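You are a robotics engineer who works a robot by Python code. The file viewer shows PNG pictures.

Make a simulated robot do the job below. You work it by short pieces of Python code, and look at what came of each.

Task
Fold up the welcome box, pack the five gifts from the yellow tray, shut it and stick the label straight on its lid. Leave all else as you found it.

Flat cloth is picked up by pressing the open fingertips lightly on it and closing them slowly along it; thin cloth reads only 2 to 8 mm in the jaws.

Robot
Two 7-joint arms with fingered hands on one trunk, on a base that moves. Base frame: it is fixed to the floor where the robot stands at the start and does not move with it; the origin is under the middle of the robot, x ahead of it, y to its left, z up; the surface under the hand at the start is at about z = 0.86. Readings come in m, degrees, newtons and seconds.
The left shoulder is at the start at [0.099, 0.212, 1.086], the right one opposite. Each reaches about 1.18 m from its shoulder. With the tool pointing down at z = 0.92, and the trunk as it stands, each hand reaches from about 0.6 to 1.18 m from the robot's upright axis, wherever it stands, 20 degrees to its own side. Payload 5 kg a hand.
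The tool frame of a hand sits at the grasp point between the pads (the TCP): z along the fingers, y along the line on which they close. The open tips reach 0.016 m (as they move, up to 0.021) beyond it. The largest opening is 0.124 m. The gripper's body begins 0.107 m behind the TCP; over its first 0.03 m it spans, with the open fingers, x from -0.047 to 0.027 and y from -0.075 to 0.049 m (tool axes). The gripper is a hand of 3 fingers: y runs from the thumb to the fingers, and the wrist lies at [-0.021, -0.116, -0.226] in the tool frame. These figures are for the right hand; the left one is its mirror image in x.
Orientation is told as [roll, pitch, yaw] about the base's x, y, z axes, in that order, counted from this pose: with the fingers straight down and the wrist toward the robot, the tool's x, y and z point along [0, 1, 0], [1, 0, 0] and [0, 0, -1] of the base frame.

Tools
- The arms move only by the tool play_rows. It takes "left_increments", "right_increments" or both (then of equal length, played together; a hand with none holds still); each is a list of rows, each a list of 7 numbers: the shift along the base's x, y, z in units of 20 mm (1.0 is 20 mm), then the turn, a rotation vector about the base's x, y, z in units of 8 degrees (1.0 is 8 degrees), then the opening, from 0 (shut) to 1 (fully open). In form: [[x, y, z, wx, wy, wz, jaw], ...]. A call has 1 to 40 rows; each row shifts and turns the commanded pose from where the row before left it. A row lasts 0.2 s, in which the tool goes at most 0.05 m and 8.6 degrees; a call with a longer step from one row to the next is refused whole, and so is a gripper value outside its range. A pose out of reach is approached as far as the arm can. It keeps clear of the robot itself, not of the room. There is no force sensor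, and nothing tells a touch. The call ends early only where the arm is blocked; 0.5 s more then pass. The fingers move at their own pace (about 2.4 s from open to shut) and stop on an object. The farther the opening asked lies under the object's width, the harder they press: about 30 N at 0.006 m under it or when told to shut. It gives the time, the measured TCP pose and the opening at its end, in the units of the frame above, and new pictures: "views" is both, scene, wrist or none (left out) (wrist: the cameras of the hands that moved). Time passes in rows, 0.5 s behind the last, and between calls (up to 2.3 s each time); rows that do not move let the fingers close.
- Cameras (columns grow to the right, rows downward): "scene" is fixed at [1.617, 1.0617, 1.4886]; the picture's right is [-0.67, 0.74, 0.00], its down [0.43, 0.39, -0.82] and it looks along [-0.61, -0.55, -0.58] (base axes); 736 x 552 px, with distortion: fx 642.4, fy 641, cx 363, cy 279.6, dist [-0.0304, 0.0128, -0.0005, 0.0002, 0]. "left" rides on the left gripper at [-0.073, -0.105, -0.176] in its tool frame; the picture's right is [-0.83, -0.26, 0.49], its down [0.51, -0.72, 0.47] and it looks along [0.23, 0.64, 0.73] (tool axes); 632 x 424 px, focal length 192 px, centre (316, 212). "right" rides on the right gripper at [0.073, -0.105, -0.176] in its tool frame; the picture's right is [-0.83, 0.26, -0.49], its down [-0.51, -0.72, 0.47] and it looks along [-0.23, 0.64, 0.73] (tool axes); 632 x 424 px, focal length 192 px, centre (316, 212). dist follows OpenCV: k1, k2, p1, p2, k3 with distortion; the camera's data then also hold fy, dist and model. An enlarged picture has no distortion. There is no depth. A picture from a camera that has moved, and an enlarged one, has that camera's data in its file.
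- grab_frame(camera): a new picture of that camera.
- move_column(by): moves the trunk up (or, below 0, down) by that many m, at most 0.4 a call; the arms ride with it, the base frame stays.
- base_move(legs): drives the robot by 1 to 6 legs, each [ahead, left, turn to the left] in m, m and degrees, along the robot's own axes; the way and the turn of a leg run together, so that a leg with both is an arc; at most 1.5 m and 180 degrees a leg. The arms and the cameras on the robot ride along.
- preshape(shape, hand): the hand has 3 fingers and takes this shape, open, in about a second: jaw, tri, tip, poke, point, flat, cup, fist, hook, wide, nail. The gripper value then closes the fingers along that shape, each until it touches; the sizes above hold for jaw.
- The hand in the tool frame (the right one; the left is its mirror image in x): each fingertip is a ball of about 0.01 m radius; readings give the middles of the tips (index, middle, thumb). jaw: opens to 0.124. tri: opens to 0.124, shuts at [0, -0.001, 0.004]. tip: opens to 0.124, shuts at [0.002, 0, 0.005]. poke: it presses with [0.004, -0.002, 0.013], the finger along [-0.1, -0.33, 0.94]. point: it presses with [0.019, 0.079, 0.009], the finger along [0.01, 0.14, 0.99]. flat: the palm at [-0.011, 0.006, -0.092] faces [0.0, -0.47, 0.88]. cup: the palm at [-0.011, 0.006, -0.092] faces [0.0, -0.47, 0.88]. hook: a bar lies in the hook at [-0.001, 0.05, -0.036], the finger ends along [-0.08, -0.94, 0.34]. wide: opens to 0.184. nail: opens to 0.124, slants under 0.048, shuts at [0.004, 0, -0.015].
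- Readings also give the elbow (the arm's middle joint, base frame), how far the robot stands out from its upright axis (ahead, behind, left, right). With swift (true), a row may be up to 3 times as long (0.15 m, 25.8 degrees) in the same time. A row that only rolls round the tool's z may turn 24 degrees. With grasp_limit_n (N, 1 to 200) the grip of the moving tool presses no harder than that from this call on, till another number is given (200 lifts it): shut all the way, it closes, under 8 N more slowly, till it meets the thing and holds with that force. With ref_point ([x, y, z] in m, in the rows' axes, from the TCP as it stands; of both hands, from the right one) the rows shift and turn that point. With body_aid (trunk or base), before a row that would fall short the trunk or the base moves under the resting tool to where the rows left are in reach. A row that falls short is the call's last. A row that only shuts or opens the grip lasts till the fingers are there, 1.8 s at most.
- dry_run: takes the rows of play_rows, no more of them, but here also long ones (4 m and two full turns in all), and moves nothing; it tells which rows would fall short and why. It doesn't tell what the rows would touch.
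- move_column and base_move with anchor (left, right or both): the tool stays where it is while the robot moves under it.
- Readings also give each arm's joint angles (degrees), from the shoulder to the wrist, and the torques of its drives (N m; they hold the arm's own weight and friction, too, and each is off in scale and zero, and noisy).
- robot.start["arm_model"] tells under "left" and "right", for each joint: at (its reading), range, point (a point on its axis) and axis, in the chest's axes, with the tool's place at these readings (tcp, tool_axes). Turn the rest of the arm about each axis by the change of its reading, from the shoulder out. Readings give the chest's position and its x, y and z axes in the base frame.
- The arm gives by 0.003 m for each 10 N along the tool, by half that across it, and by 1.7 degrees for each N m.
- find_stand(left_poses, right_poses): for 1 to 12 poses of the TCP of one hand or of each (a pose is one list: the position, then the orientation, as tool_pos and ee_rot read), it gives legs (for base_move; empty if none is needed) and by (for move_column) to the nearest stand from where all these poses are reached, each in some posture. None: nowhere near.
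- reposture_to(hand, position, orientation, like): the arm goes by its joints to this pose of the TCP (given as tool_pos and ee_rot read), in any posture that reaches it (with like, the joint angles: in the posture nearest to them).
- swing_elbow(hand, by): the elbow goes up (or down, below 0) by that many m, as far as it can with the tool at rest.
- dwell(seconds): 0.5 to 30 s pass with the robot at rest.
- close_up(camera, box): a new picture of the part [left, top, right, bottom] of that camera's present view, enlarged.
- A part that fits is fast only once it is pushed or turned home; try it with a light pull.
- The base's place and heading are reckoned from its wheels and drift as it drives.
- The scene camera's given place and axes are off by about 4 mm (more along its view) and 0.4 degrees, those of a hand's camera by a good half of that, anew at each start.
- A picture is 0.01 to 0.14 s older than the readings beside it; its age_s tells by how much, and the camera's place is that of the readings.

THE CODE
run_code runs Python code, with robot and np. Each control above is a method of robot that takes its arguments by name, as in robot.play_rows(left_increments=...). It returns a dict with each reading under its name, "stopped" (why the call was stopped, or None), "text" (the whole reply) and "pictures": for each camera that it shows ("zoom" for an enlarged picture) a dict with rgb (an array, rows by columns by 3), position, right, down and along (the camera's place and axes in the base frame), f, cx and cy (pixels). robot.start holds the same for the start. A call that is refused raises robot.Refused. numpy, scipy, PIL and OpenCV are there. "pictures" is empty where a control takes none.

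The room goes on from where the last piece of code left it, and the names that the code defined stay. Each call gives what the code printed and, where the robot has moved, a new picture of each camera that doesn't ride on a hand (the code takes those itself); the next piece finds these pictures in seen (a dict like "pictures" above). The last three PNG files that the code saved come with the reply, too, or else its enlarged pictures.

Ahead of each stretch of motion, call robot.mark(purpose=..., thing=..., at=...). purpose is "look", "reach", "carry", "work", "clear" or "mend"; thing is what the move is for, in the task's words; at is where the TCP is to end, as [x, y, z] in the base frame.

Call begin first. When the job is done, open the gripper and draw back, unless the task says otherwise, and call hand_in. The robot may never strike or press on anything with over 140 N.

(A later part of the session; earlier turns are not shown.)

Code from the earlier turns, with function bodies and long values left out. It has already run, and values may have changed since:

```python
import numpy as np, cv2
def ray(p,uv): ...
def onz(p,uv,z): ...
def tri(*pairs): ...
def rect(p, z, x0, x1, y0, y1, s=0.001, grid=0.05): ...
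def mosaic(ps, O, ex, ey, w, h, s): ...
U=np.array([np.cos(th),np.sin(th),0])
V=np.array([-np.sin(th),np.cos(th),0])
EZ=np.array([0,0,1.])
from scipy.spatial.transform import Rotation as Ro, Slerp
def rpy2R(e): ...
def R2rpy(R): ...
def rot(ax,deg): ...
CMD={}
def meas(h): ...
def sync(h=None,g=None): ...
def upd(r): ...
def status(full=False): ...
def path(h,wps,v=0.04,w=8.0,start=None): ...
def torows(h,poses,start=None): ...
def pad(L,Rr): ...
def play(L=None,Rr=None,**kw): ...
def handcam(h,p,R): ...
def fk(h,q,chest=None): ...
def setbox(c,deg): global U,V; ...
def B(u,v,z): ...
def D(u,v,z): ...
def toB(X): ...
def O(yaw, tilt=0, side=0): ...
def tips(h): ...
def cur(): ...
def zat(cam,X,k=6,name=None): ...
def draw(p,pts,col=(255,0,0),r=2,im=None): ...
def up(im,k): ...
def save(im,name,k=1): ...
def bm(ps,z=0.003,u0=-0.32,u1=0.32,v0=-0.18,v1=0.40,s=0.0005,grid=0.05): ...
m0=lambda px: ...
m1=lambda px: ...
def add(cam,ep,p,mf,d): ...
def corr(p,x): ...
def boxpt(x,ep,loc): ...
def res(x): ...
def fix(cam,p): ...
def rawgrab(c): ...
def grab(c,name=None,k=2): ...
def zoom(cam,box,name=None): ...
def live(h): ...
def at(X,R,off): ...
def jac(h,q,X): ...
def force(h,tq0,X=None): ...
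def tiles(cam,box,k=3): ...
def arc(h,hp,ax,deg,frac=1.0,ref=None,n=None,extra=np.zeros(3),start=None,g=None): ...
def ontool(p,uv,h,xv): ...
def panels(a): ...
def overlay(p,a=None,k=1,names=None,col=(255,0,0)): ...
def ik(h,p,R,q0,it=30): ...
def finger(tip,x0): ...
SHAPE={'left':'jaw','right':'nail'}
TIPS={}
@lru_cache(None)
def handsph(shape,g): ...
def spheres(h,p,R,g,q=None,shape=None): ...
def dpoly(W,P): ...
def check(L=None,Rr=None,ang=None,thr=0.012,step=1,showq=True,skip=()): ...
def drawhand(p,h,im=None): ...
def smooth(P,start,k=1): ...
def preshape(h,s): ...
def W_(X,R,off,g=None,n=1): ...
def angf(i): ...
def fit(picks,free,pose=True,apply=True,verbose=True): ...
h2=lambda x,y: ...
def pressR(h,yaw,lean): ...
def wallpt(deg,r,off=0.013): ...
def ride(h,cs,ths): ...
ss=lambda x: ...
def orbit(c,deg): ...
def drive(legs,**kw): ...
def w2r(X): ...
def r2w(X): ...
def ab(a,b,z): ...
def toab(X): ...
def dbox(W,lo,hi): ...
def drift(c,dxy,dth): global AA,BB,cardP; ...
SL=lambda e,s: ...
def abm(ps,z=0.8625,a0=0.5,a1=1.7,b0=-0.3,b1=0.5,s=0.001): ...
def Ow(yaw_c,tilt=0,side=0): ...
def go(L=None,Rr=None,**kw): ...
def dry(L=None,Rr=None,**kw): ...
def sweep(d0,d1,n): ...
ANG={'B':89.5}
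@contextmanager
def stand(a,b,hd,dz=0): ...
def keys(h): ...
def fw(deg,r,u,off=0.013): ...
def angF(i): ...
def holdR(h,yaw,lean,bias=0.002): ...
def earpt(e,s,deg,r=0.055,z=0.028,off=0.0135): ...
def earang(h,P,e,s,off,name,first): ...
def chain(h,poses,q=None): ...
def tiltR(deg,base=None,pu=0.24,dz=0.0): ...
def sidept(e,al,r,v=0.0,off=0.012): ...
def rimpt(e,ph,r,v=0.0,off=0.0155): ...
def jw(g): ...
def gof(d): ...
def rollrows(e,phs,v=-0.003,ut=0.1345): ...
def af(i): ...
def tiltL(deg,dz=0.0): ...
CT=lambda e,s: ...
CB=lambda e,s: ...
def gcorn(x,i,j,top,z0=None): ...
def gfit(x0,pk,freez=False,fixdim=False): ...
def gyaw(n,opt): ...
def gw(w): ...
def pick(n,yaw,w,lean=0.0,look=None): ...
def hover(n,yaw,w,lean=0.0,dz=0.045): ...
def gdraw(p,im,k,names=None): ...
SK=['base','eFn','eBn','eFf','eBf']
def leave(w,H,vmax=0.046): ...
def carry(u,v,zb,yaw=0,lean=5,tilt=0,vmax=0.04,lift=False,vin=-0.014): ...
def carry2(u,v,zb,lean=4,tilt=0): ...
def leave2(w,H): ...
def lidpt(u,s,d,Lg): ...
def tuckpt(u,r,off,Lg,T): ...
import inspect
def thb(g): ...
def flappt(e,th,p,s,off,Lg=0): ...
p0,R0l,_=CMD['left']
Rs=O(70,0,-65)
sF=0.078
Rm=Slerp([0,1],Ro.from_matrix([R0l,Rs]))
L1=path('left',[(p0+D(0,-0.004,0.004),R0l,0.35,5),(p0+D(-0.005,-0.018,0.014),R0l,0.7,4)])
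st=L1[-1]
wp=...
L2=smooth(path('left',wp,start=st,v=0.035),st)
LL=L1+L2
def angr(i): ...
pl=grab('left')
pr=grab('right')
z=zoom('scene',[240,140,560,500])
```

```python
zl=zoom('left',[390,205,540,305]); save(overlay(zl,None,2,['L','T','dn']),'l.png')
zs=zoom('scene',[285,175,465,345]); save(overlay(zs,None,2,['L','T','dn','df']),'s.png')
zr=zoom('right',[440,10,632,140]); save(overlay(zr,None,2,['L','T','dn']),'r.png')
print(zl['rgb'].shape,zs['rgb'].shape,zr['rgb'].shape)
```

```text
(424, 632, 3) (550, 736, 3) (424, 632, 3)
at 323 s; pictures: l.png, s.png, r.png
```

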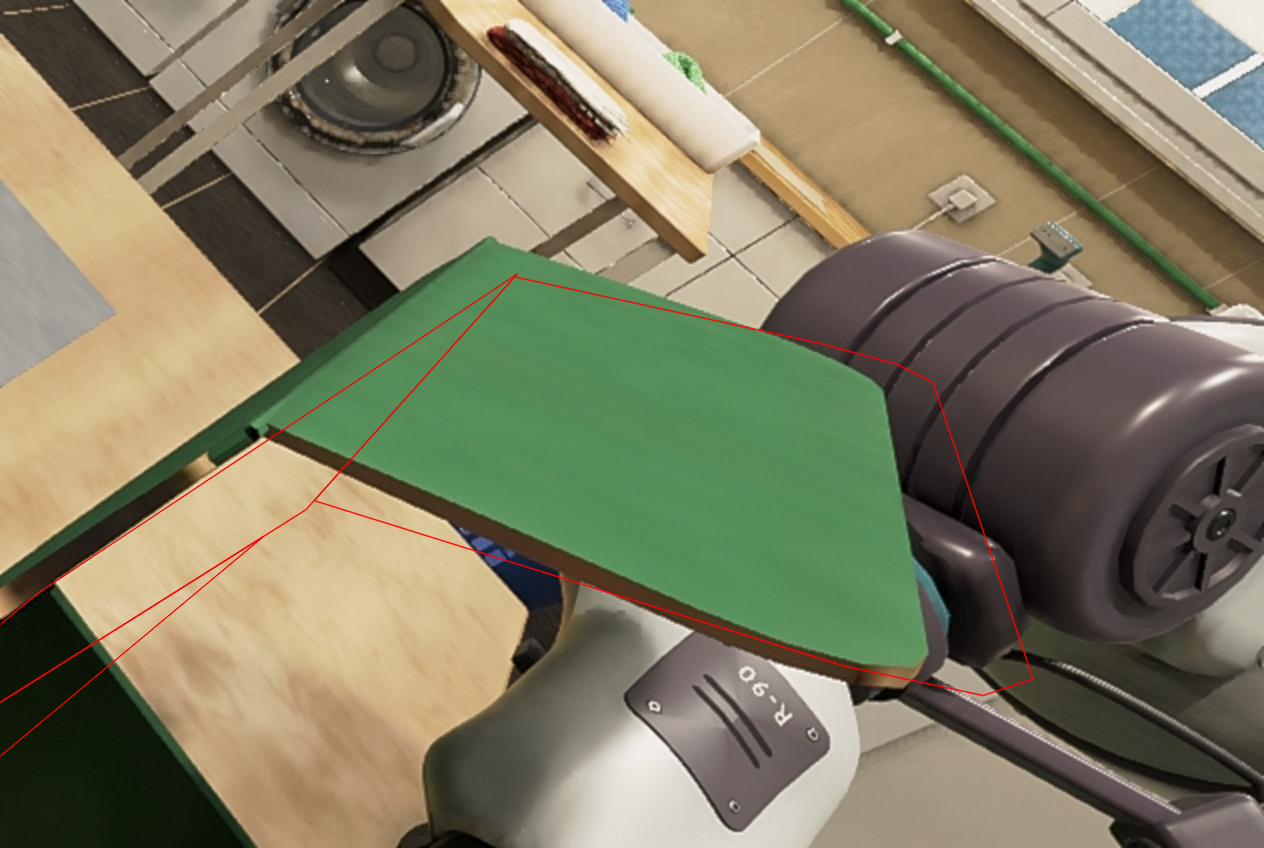

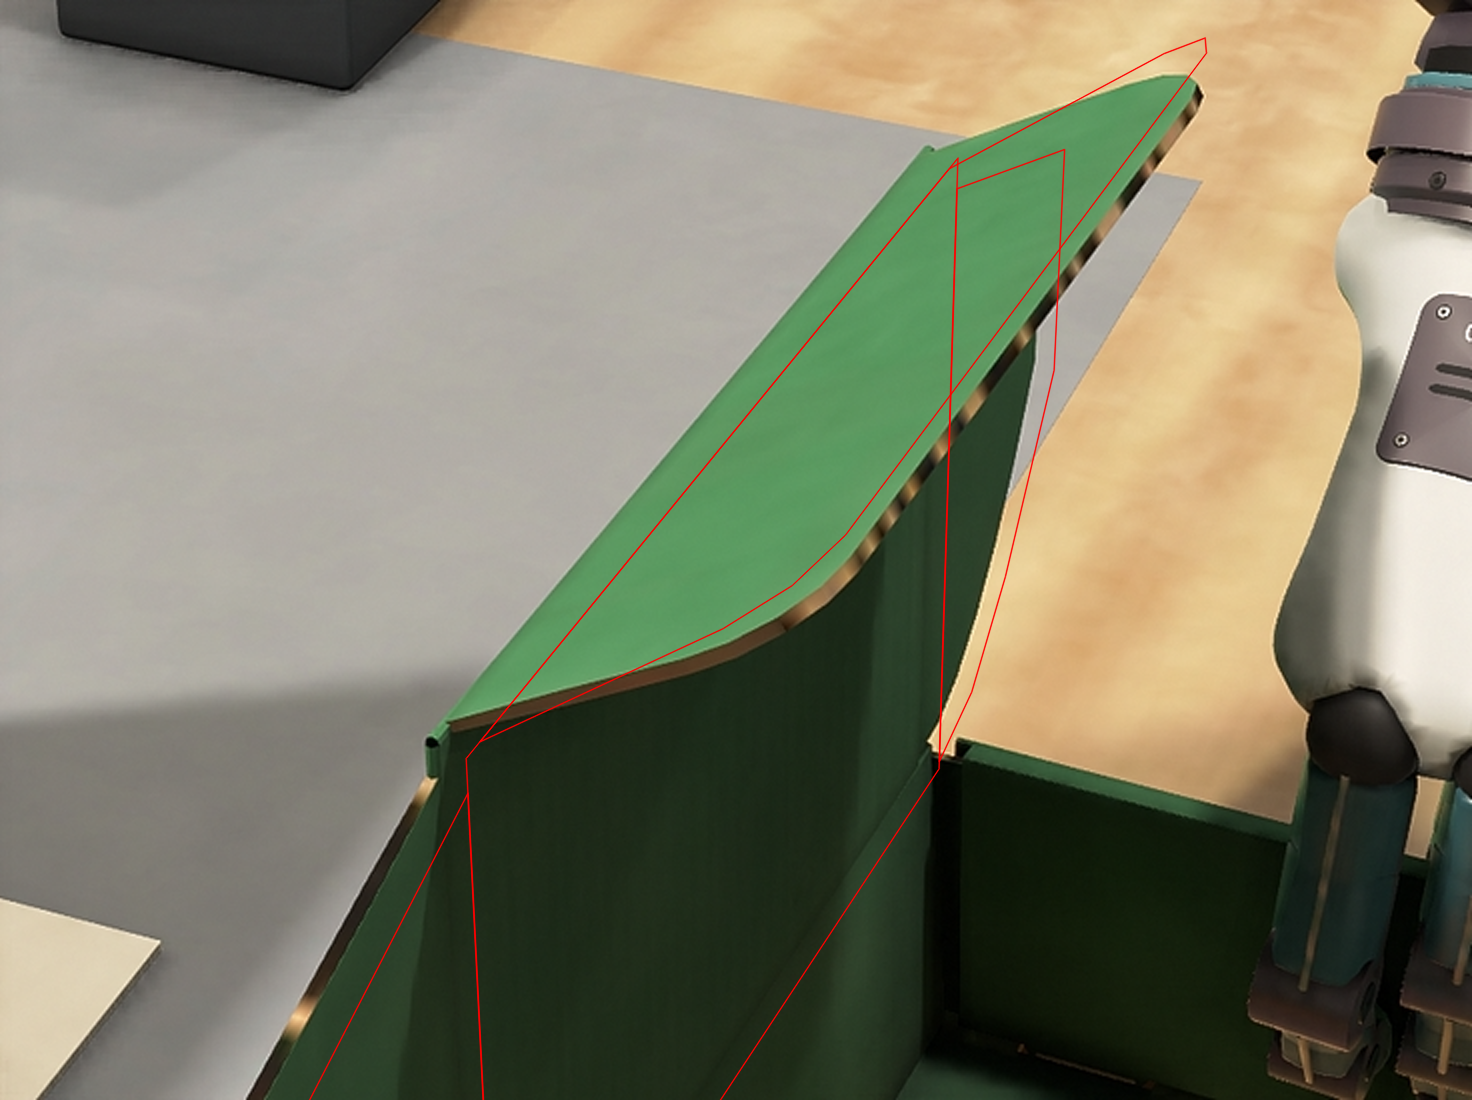

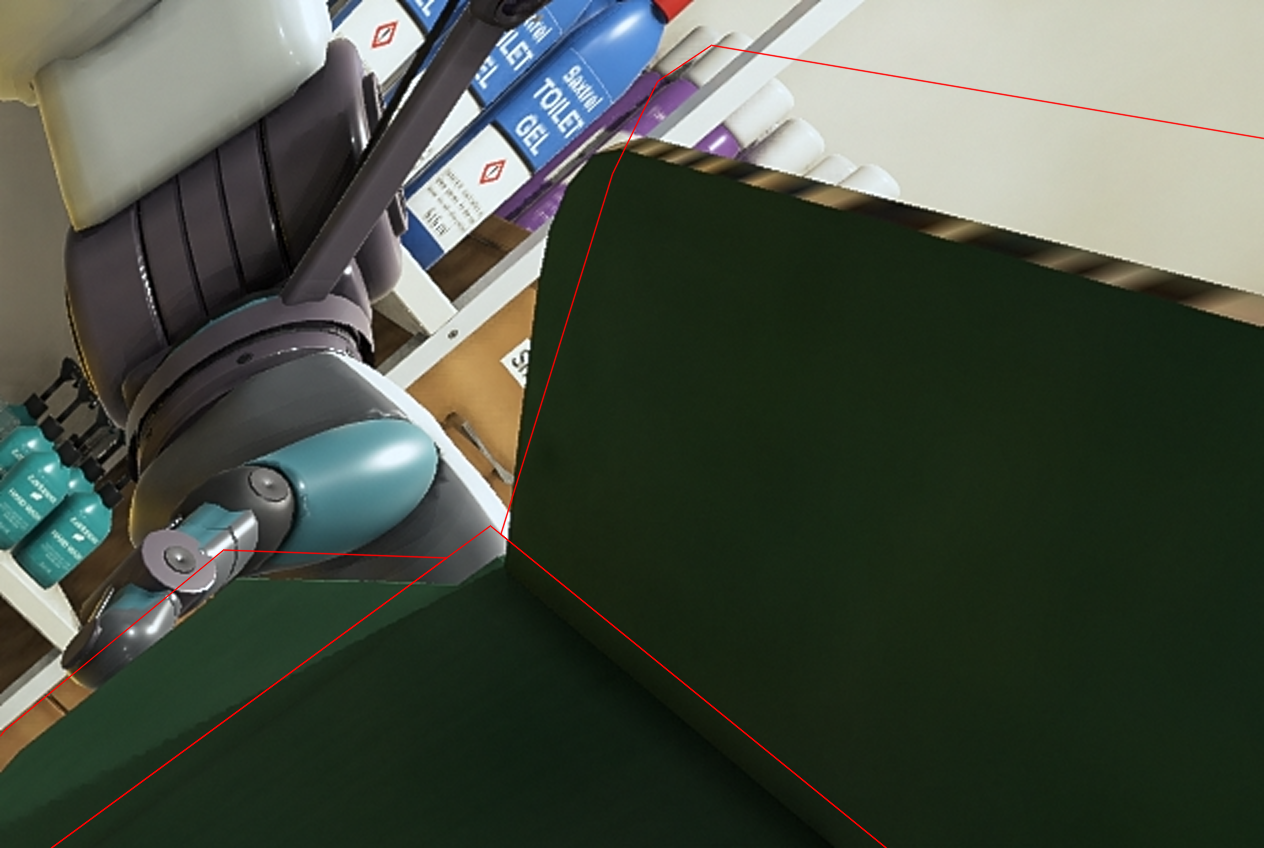

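```python
def vz(cam,x,y):
    d=ray(cam,h2(x,y)); d=d[1] if isinstance(d,tuple) else d
    o=toB(cam['position']); return o,np.array([d@U,d@V,d[2]])
def lineU(obs):
    # lines parallel to u: intersect in the v-z plane
    A=[];b=[]
    for cam,x,y in obs:
        o,d=vz(cam,x,y); n=np.array([-d[2],d[1]]); n/=np.linalg.norm(n); A.append(n); b.append(n@o[1:])
    A=np.array(A);b=np.array(b); s=np.linalg.lstsq(A,b,rcond=None)[0]; return s,np.round((A@s-b)*1000,1)
hg,r1=lineU([(zl,268,432),(zl,488,243),(zs,447,724),(zs,930,152),(zr,507,565),(zr,835,840)])
tp,r2=lineU([(zl,885,392),(zl,925,660),(zs,1200,92),(zs,850,570),(zr,660,148),(zr,1264,311)])
print(hg,r1,tp,r2)
dl=hg-[0.0795,0.0815]; dt=tp-hg
Lg=np.degrees(np.arctan2(-dl[0],dl[1])); print('L',Lg,np.linalg.norm(dl),'T',np.degrees(np.arctan2(-dt[0],dt[1]))-Lg,np.linalg.norm(dt))
print(toB(tips('left')))
```

```text
[0.0913 0.2323] [-1.1 -0.   0.2  1.1 -0.3 -0.5] [0.0277 0.2698] [ 1.6 -0.1 -0.3  0.   1.   0.5]
L -4.465873972950714 0.1512430992798929 T 63.91618828209623 0.07380332297919932
[[-0.1726  0.2002  0.18  ]
 [-0.1827  0.2033  0.1582]
 [-0.2135  0.0998  0.1729]]
at 323 s; pictures: none, as the robot has not moved
```

```python
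ANG.update(L=-4.5,T=64)
sF=0.080; pF=0.051; Lg0=-4.5
def flapsweep(e,ths,Lg,yaws,gs,side=65,pF=pF,sF=sF):
    out=[]
    for th,L_,yw,g in zip(ths,Lg,yaws,gs):
        R=O(yw,0,e*side); X=flappt(e,th,pF,sF,0.012,L_); out.append([at(X,R,thb(g)),R,g])
    return out
Ra=O(68,0,-65)
A=path('left',[W_(flappt(-1,0,0.075,sF+0.004,0.024,Lg0),Ra,thb(0.7),0.7,1),W_(flappt(-1,0,pF+0.004,sF,0.02,Lg0),Ra,thb(0.7),0.7,1)])
ths=np.array([0,8,18,28,38,48,58,68,78,86,93,98])
gs=np.interp(ths,[0,40,98],[0.7,0.65,0.40]); yaws=np.interp(ths,[0,98],[68,65])
Sw=flapsweep(-1,ths,[Lg0]*len(ths),yaws,gs)
LL=A+Sw; angs=[0,0]+list(ths)
check(LL,None,lambda i:dict(ANG,dn=angs[i]),thr=0.012,skip=SK); dry(LL)
p,R,g=LL[-1]; print('fing',toB(p+R@jw(g)),'thumb',toB(p+R@thb(g)))
```

```text
('right', 'Sf') rows 0-13 min -1 mm at 0 th2 ['th2']
('right', 'If') rows 0-13 min -8 mm at 0 mid3 ['mid3']
('left', 'dn') rows 1-13 min -0 mm at 4 th2 ['th2']
('left', 'L') rows 10-13 min -4 mm at 13 idx3 ['idx3']
left 14 q [ 119.   52. -114.   88.   -2.   39.  154.] elbowB [-0.5469 -0.3088  0.4039]
every row is in reach
fing [-0.0863  0.097   0.1649] thumb [-0.1168  0.0338  0.1653]
at 323 s; pictures: scene
```

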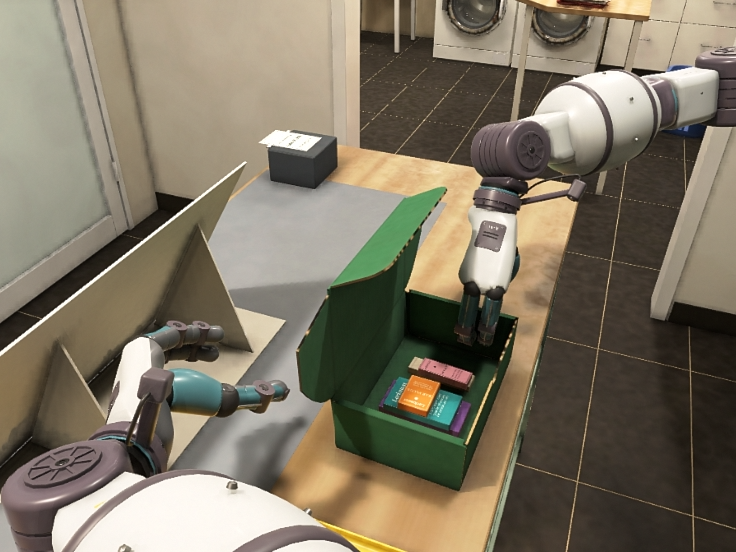

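```python
pr_,Rr_,g_=CMD['right']
RR=path('right',[(pr_-EZ*0.002,Rr_,g_,2)])
robot.mark(purpose='work',thing='welcome box (left dust flap)',at=[float(x) for x in LL[-1][0]])
go(LL,RR); status()
ANG.update(dn=98)
pl=grab('left'); z=zoom('scene',[240,140,560,500]); save(overlay(z,None,2,['L','T','dn','df','Sn','F']),'s.png'); save(overlay(pl,None,2,['L','T','dn','df','Sn','B']),'l.png')
```

```text
every row is in reach
t 326.0 stopped None
left [1.2542 0.7397 1.0273] [-65.2   0.1 -94.6] w 0.0551 err mm [ 3.3 -1.6  0.5] deg [0.1 0.2 0.1]
   q [118.3, 52.3, -113.8, 87.3, -2.0, 38.9, 154.2] elb [1.5372, 1.2451, 1.2609]
right [1.0048 0.7594 0.9034] [-0.2  0.  19.8] w 0.0076 err mm [0.4 1.1 3.2] deg [-0.2 -0.1  0.6]
   q [96.5, 49.7, -81.3, 104.7, 100.5, -57.7, -42.1] elb [0.4862, 0.8478, 1.1531]
at 326 s; pictures: scene, s.png, l.png
```

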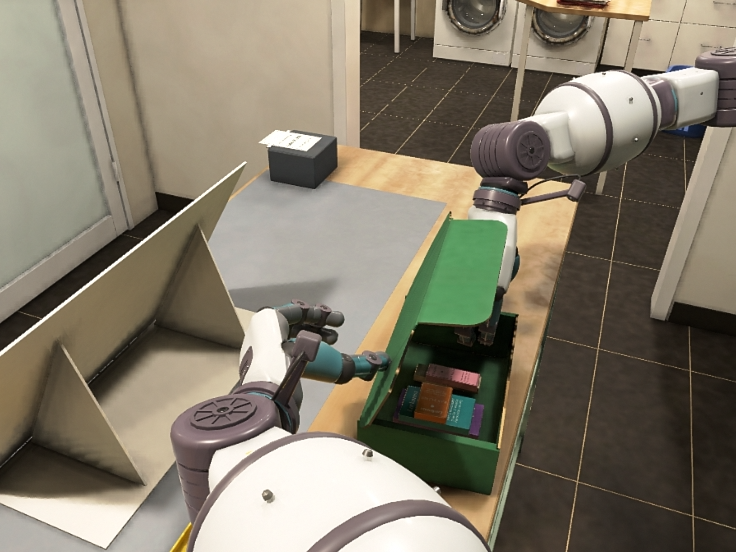

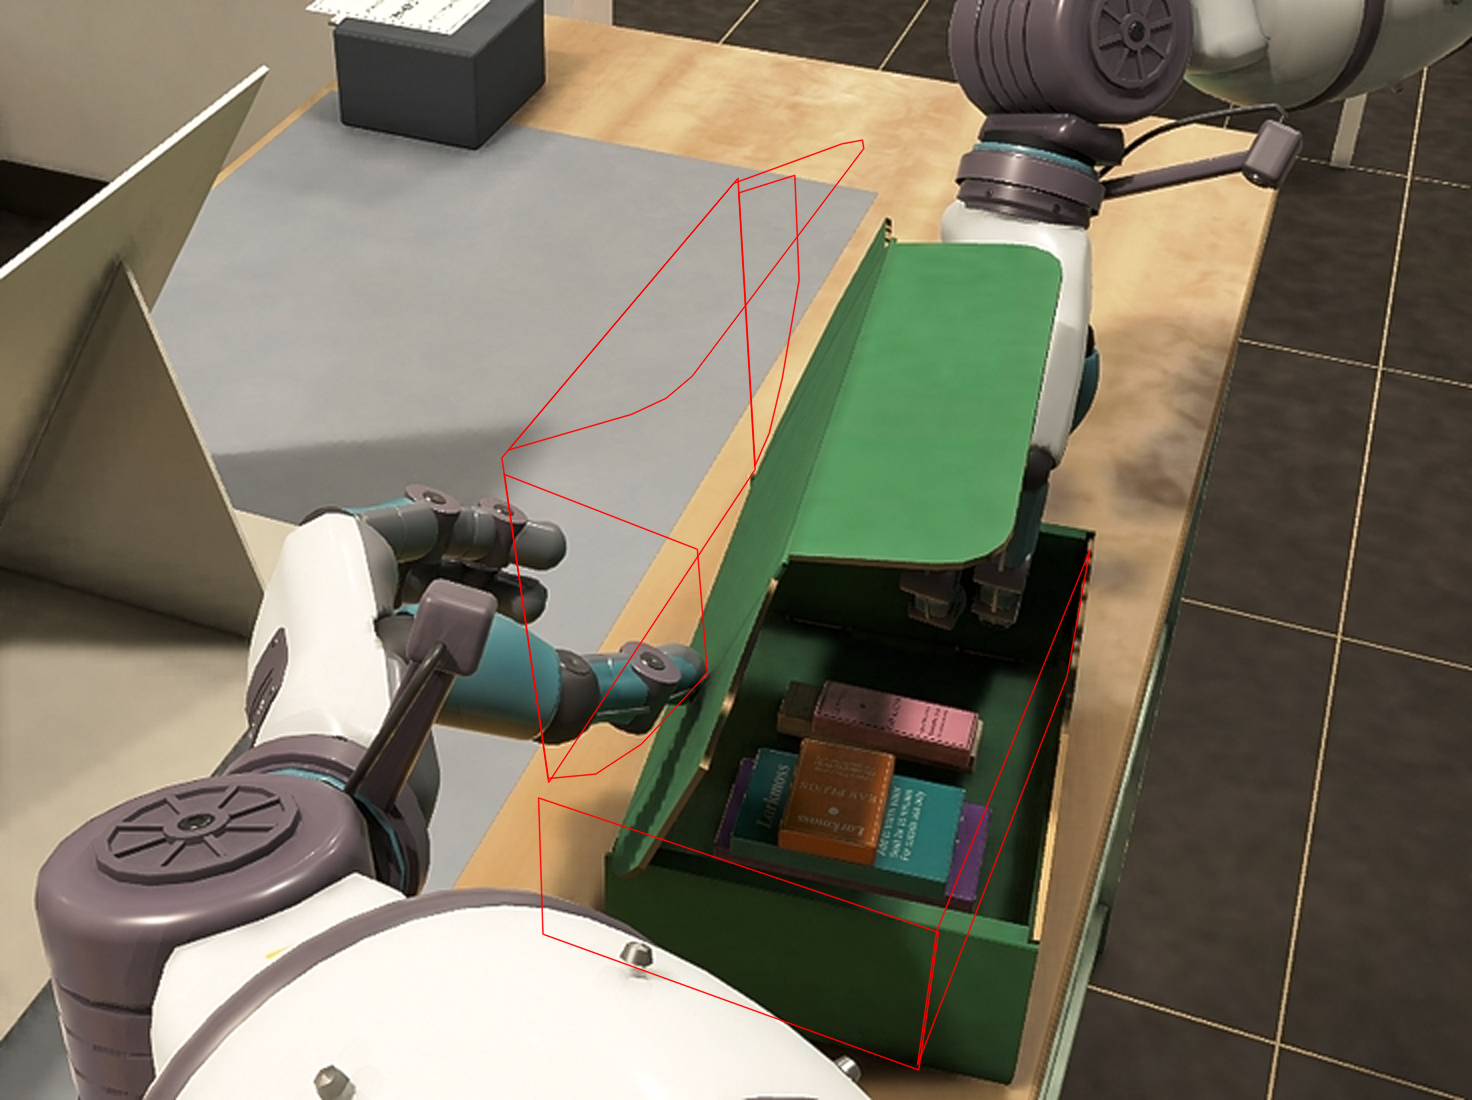

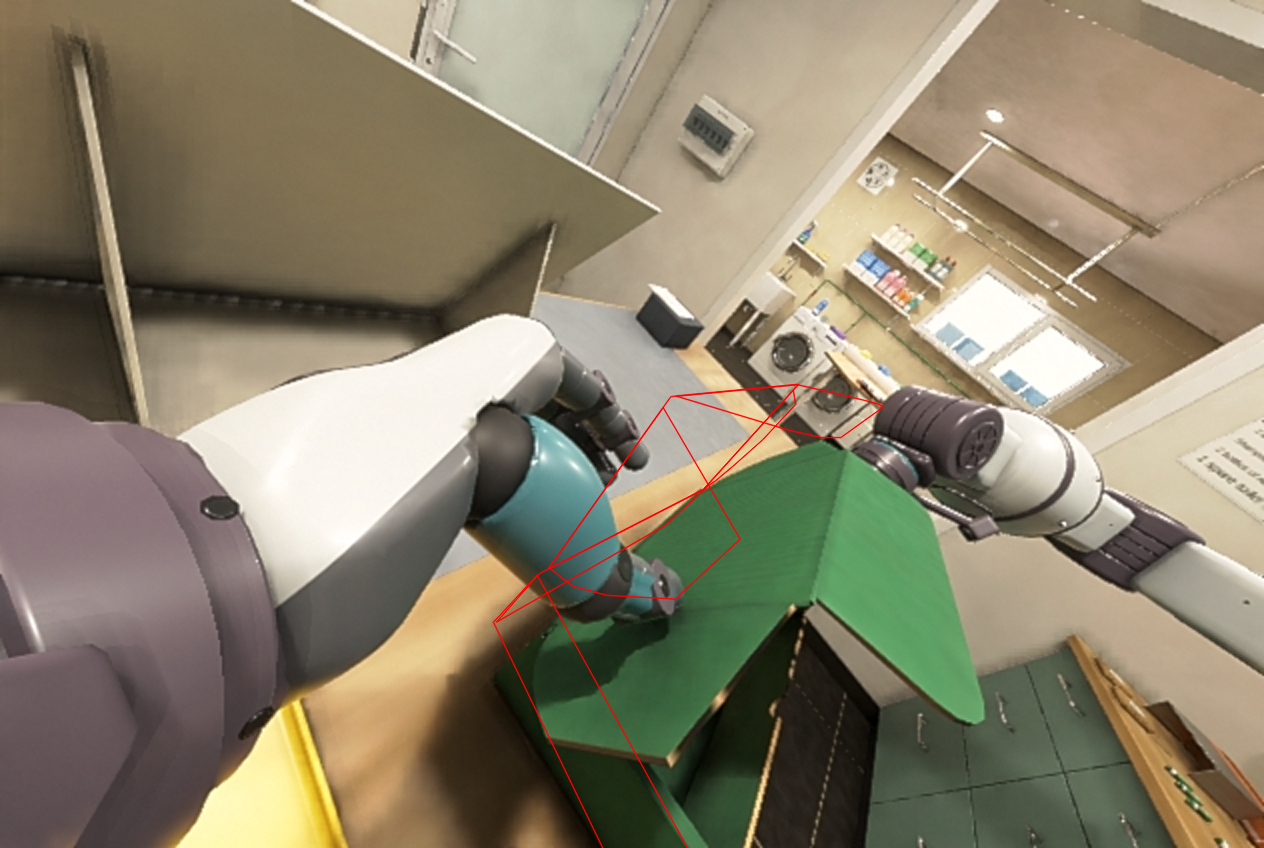

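```python
pr=grab('right','r.png'); status(True)
zl=zoom('left',[230,200,520,400]); save(zl['rgb'],'l.png',2)
zs=zoom('scene',[330,195,540,500]); save(zs['rgb'],'s.png',2)
```

```text
t 326.0 stopped None
left [1.2542 0.7397 1.0273] [-65.2   0.1 -94.6] w 0.0551 err mm [ 3.3 -1.6  0.5] deg [0.1 0.2 0.1]
   q [118.3, 52.3, -113.8, 87.3, -2.0, 38.9, 154.2] elb [1.5372, 1.2451, 1.2609]
   tips [[-0.0077, 0.0343, 0.0051], [0.0162, 0.035, 0.0047], [0.0002, -0.0446, 0.0036]] tq [41.83, 1.13, 22.03, 4.19, 1.39, 0.7, -0.32]
right [1.0048 0.7594 0.9034] [-0.2  0.  19.8] w 0.0076 err mm [0.4 1.1 3.2] deg [-0.2 -0.1  0.6]
   q [96.5, 49.7, -81.3, 104.7, 100.5, -57.7, -42.1] elb [0.4862, 0.8478, 1.1531]
   tips [[0.009, 0.0113, 0.0036], [-0.0151, 0.0138, 0.0055], [-0.0005, -0.0128, 0.0029]] tq [19.57, 10.41, 18.25, -0.56, -0.17, -0.24, -0.2]
at 326 s; pictures: r.png, l.png, s.png
```

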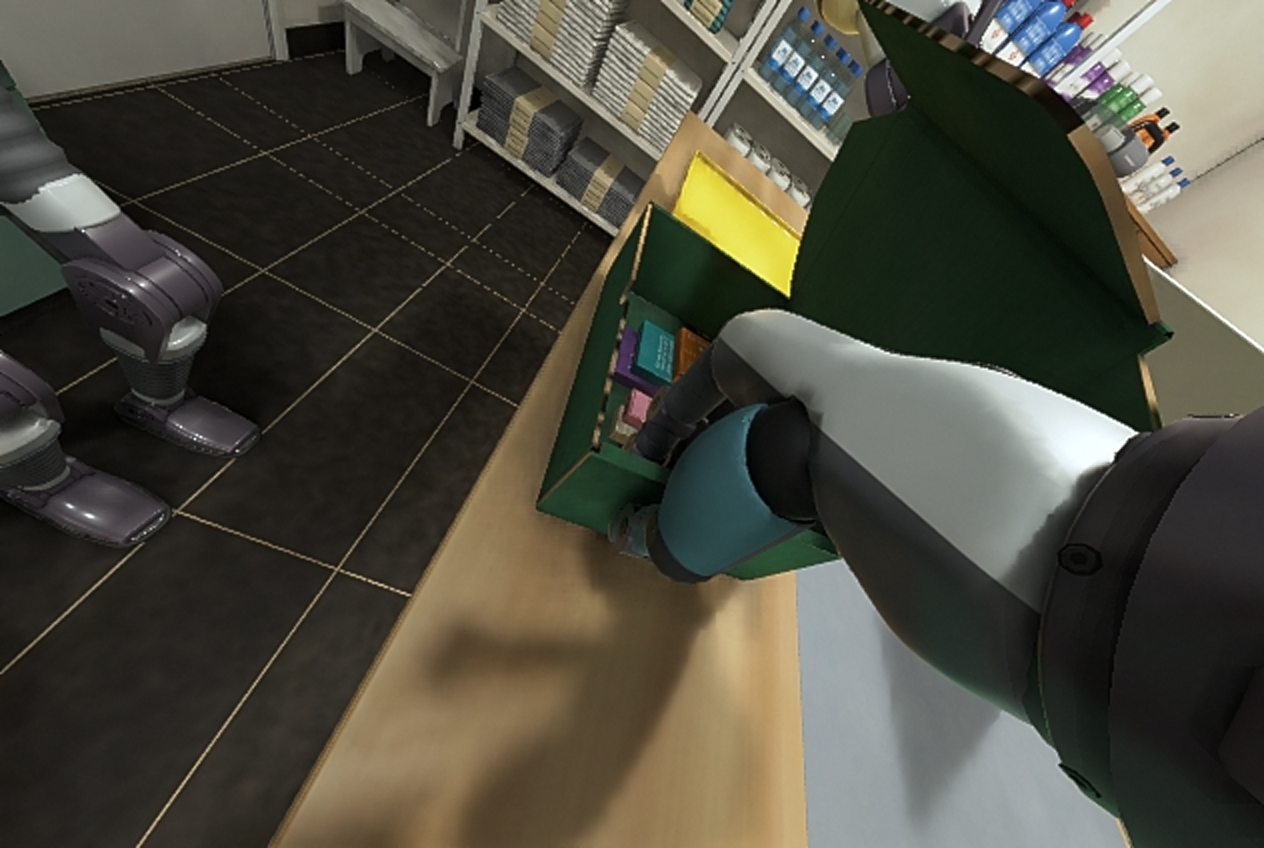

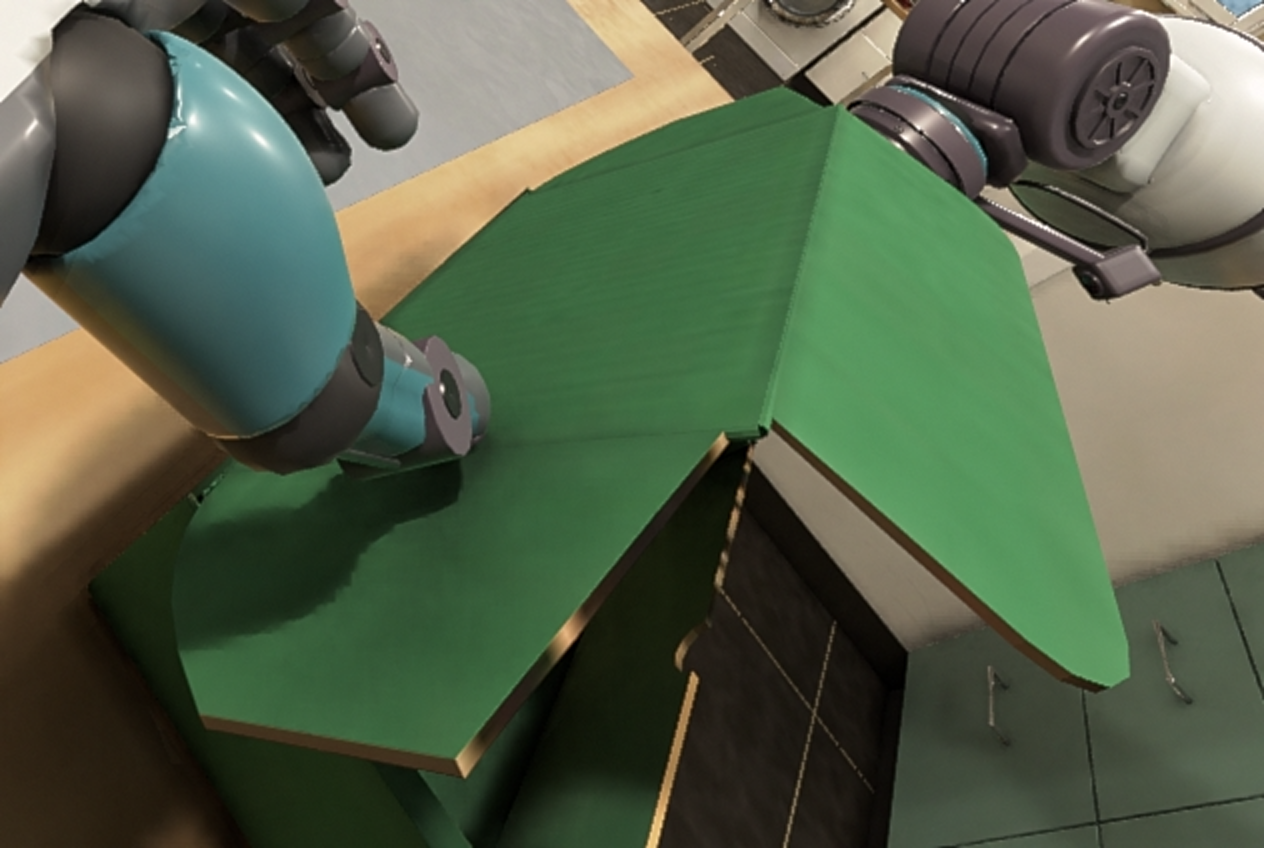

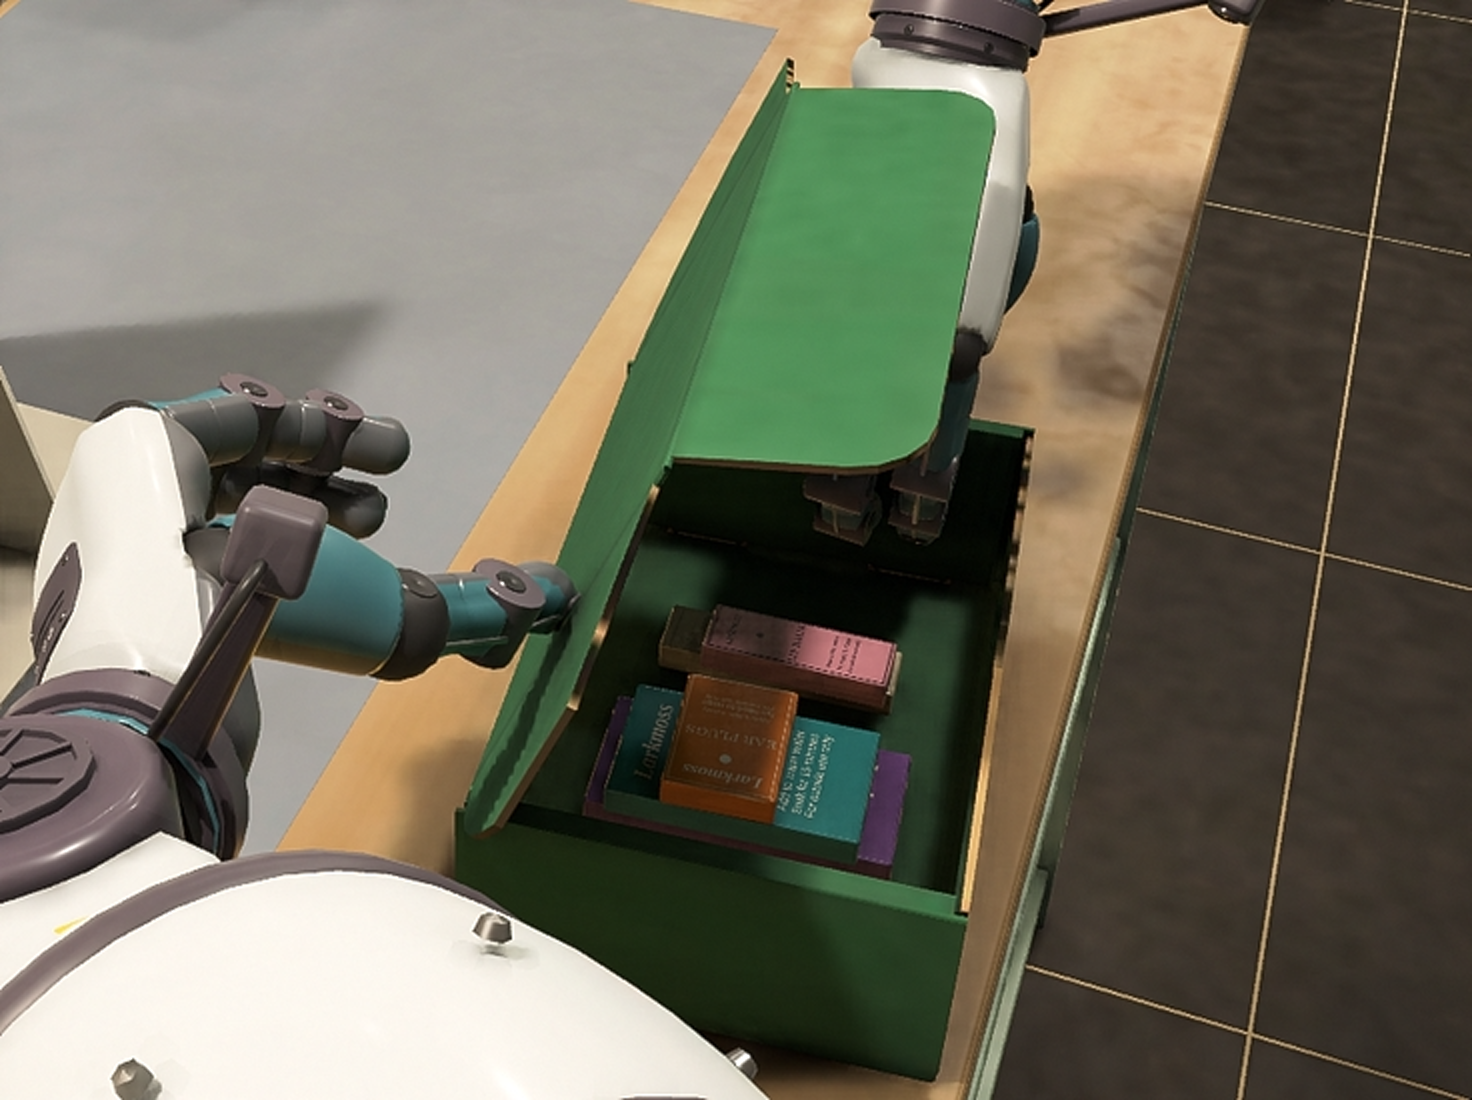

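```python
def flapgrip(e,th,Lg,p,s,dn_tilt,g=0.0,lead=0):
    """pinch pose on dust flap e (-1 left,+1 right): fingers outside, thumb inside"""
    R=rot(U,Lg)@O(90-e*(th+lead),0,e*(90-dn_tilt))
    return [at(flappt(e,th,p,s,0,Lg),R,[0,0,0.004]),R,g]
Rp=O(93,0,-58)
g0=CMD['left'][2]; Rc=CMD['left'][1]
wp=[W_(B(-0.135,0.070,0.166),Rc,thb(0.42),0.42,3),W_(B(-0.175,0.098,0.168),O(72,0,-64),thb(0.46),0.46,2),W_(B(-0.222,0.09,0.172),O(80,0,-62),thb(0.5),0.5,2),
    (B(-0.238,0.064,0.186),Rp,0.55,3)]
LB=smooth(path('left',wp),CMD['left'])
A0_=dict(ANG,L=-2,dn=0)
G=[flapgrip(-1,t,-2,0.046,0.098,32) for t in np.arange(0,97,8)]
LL=LB+path('left',[tuple(G[0][:2])+(0.4,)],start=LB[-1])+G
n0=len(LL)-len(G)
check(LL,None,lambda i:dict(A0_,dn=max(0,(i-n0))*8),thr=0.015,skip=SK); dry(LL); print(n0,len(LB))
print(chain('left',[(str(i),LL[i][0],LL[i][1]) for i in (len(LB)-1,n0,n0+4,n0+8,len(LL)-1)]))
```

```text
('left', 'L') rows 0-0 min 13 mm at 0 idx3 ['idx3']
('left', 'dn') rows 0-24 min -10 mm at 3 th2 ['idx3', 'th0', 'th1', 'th2']
('right', 'Sf') rows 0-24 min -1 mm at 0 th2 ['th2']
('right', 'If') rows 0-24 min -8 mm at 0 mid3 ['mid3']
('left', 'IK') rows 19-24 min -120 mm at 24  ['']
left 25 q [ 100.   31.  -87.  120.   18. -115.  172.] elbowB [-0.4065 -0.2153  0.2858]
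left hand would fall short: row 24, 25 (row 24: joint 6, 7 at its end (1 is at the shoulder); short by 0.005 m and 6.0 degrees; another posture of the arm reaches the last pose; with body_aid the robot looks for a place from which the rows are in reach)
12 10
[('9', [135, 68, -129, 104, -15, 13, 172], 0, 0), ('12', [134, 59, -129, 102, -11, 10, 172], 0, 0), ('16', [142, 58, -138, 124, 7, -38, 172], 0, 0), ('20', [116, 50, -107, 130, 18, -90, 172], 5, 0), ('24', [100, 31, -87, 120, 18, -115, 172], 120, 0)]
at 326 s; pictures: scene
```

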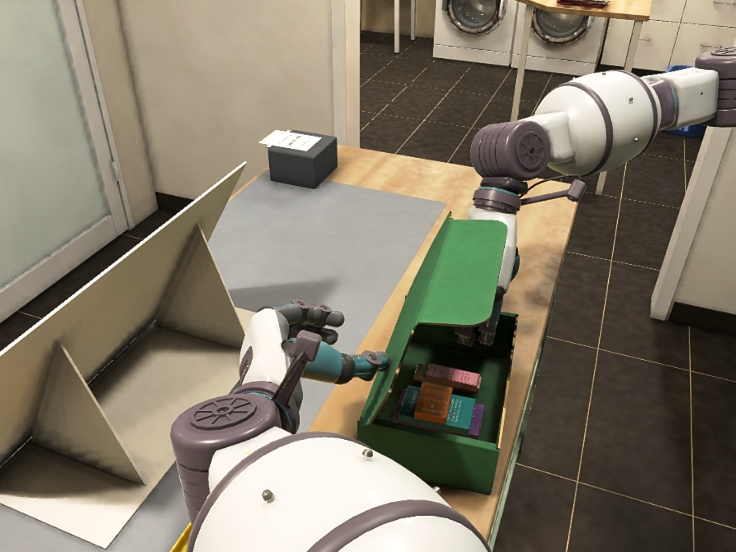

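```python
for tl in (20,32,45,55):
    Rp=O(90,0,-(90-tl))
    wp=[W_(B(-0.135,0.070,0.166),Rc,thb(0.42),0.42,3),W_(B(-0.175,0.098,0.168),O(72,0,-64),thb(0.46),0.46,2),W_(B(-0.222,0.09,0.172),O(80,0,-62),thb(0.5),0.5,2),(B(-0.238,0.064,0.186),Rp,0.55,3)]
    LB=path('left',wp)
    G=[flapgrip(-1,t,-2,0.046,0.098,tl) for t in np.arange(0,105,8)]
    LL=LB+path('left',[tuple(G[0][:2])+(0.4,)],start=LB[-1])+G; n0=len(LL)-len(G)
    print('tilt',tl,'n0',n0); dry(LL)
    check(LL[n0:n0+12] if False else LL[:n0+12],None,lambda i:dict(A0_,dn=max(0,(i-n0))*8),thr=0.015,skip=SK+['dn','Sf','If'])
```

```text
tilt 20 n0 12
every row is in reach
('left', 'L') rows 0-0 min 13 mm at 0 idx3 ['idx3']
('left', 'IK') rows 23-23 min -49 mm at 23  ['']
left 24 q [  88.   36.  -81.  124.   -6. -115.  170.] elbowB [-0.4407 -0.2632  0.2159]
tilt 32 n0 12
left hand would fall short: row 24, 25, 26 (row 24: joint 6, 7 at its end (1 is at the shoulder); short by 0.005 m and 6.0 degrees; another posture of the arm reaches the last pose; with body_aid the robot looks for a place from which the rows are in reach)
('left', 'L') rows 0-0 min 13 mm at 0 idx3 ['idx3']
('left', 'IK') rows 19-23 min -56 mm at 23  ['']
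left 24 q [ 100.   36.  -88.  123.   17. -115.  172.] elbowB [-0.4429 -0.2346  0.294 ]
tilt 45 n0 12
left hand would fall short: row 10, 14, 15, 16, 17 (row 10: joint 3, 7 at its end (1 is at the shoulder); short by 0.005 m and 1.0 degrees; another posture of the arm reaches the last pose; with body_aid the robot looks for a place from which the rows are in reach)
('left', 'L') rows 0-0 min 13 mm at 0 idx3 ['idx3']
('left', 'IK') rows 9-23 min -69 mm at 13  ['']
left 24 q [ 111.   35.  -94.  120.   38. -115.  172.] elbowB [-0.4387 -0.2192  0.3669]
tilt 55 n0 14
left hand would fall short: row 10, 11, 16, 17, 18, 19, 20, 21, 22, 23, 24 (row 10: joint 3, 7 at its end (1 is at the shoulder); short by 0.003 m and 1.0 degrees; another posture of the arm reaches the last pose; with body_aid the robot looks for a place from which the rows are in reach)
('left', 'L') rows 0-0 min 13 mm at 0 idx3 ['idx3']
('left', 'IK') rows 9-25 min -258 mm at 10  ['']
left 26 q [ 121.   34. -102.  116.   55. -113.  172.] elbowB [-0.4279 -0.2129  0.4351]
at 326 s; pictures: scene
```

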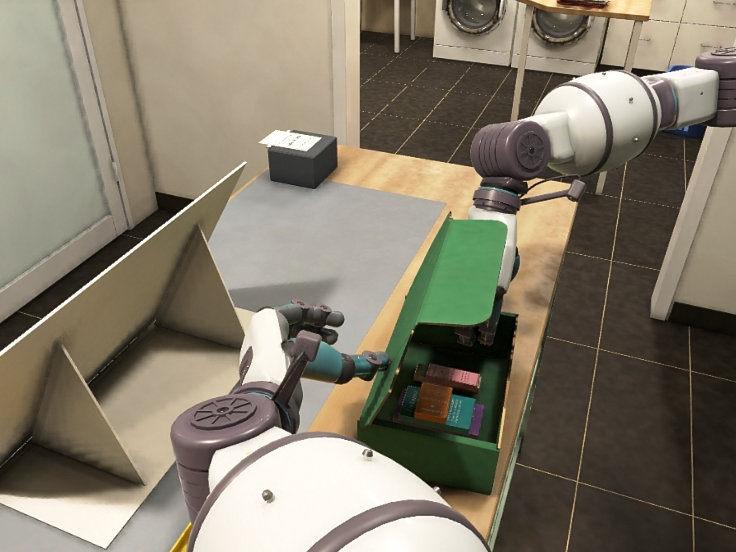

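```python
tl=18; Rp=O(90,0,-(90-tl))
wp=[W_(B(-0.135,0.070,0.166),Rc,thb(0.42),0.42,3),W_(B(-0.175,0.098,0.168),O(72,0,-66),thb(0.46),0.46,2),W_(B(-0.218,0.09,0.172),O(80,0,-69),thb(0.5),0.5,2),(B(-0.228,0.066,0.184),Rp,0.55,3)]
LB=smooth(path('left',wp),CMD['left'])
robot.mark(purpose='mend',thing='welcome box (left dust flap)',at=[float(x) for x in LB[-1][0]])
go(LB); status(True)
ANG.update(dn=0,L=-2)
pl=grab('left'); pr=grab('right'); zs=zoom('scene',[260,150,540,510])
save(overlay(zs,None,2,['L','T','dn','df','Sn','F']),'s.png'); save(overlay(pl,None,2,['L','T','dn','df','Sn','B']),'l.png'); save(overlay(pr,None,2,['L','T','dn','Sf','F']),'r.png')
```

```text
every row is in reach
t 328.5 stopped None
left [1.3683 0.782  1.0466] [-71.9   0.2 -69.6] w 0.0666 err mm [ 1.8 -2.8  2.4] deg [ 0.2 -0.   0.1]
   q [113.8, 68.9, -108.8, 98.0, 7.1, 22.0, 152.0] elb [1.5643, 1.3843, 1.2489]
   tips [[-0.0093, 0.0428, 0.0051], [0.0158, 0.0437, 0.0049], [-0.0002, -0.0451, 0.003]] tq [35.28, 2.23, 23.67, 4.69, 1.03, 0.49, -0.33]
right [1.0045 0.7592 0.9034] [-0.2  0.  19.7] w 0.0065 err mm [0.1 0.9 3.2] deg [-0.2 -0.1  0.5]
   q [96.1, 49.6, -81.5, 104.3, 100.5, -57.5, -42.3] elb [0.4835, 0.8485, 1.1561]
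   tips [[0.009, 0.0113, 0.0036], [-0.0163, 0.0138, 0.0039], [-0.0005, -0.0128, 0.0029]] tq [19.76, 9.53, 17.41, 0.6, 0.02, -0.27, -0.16]
at 328 s; pictures: scene, s.png, l.png, r.png
```

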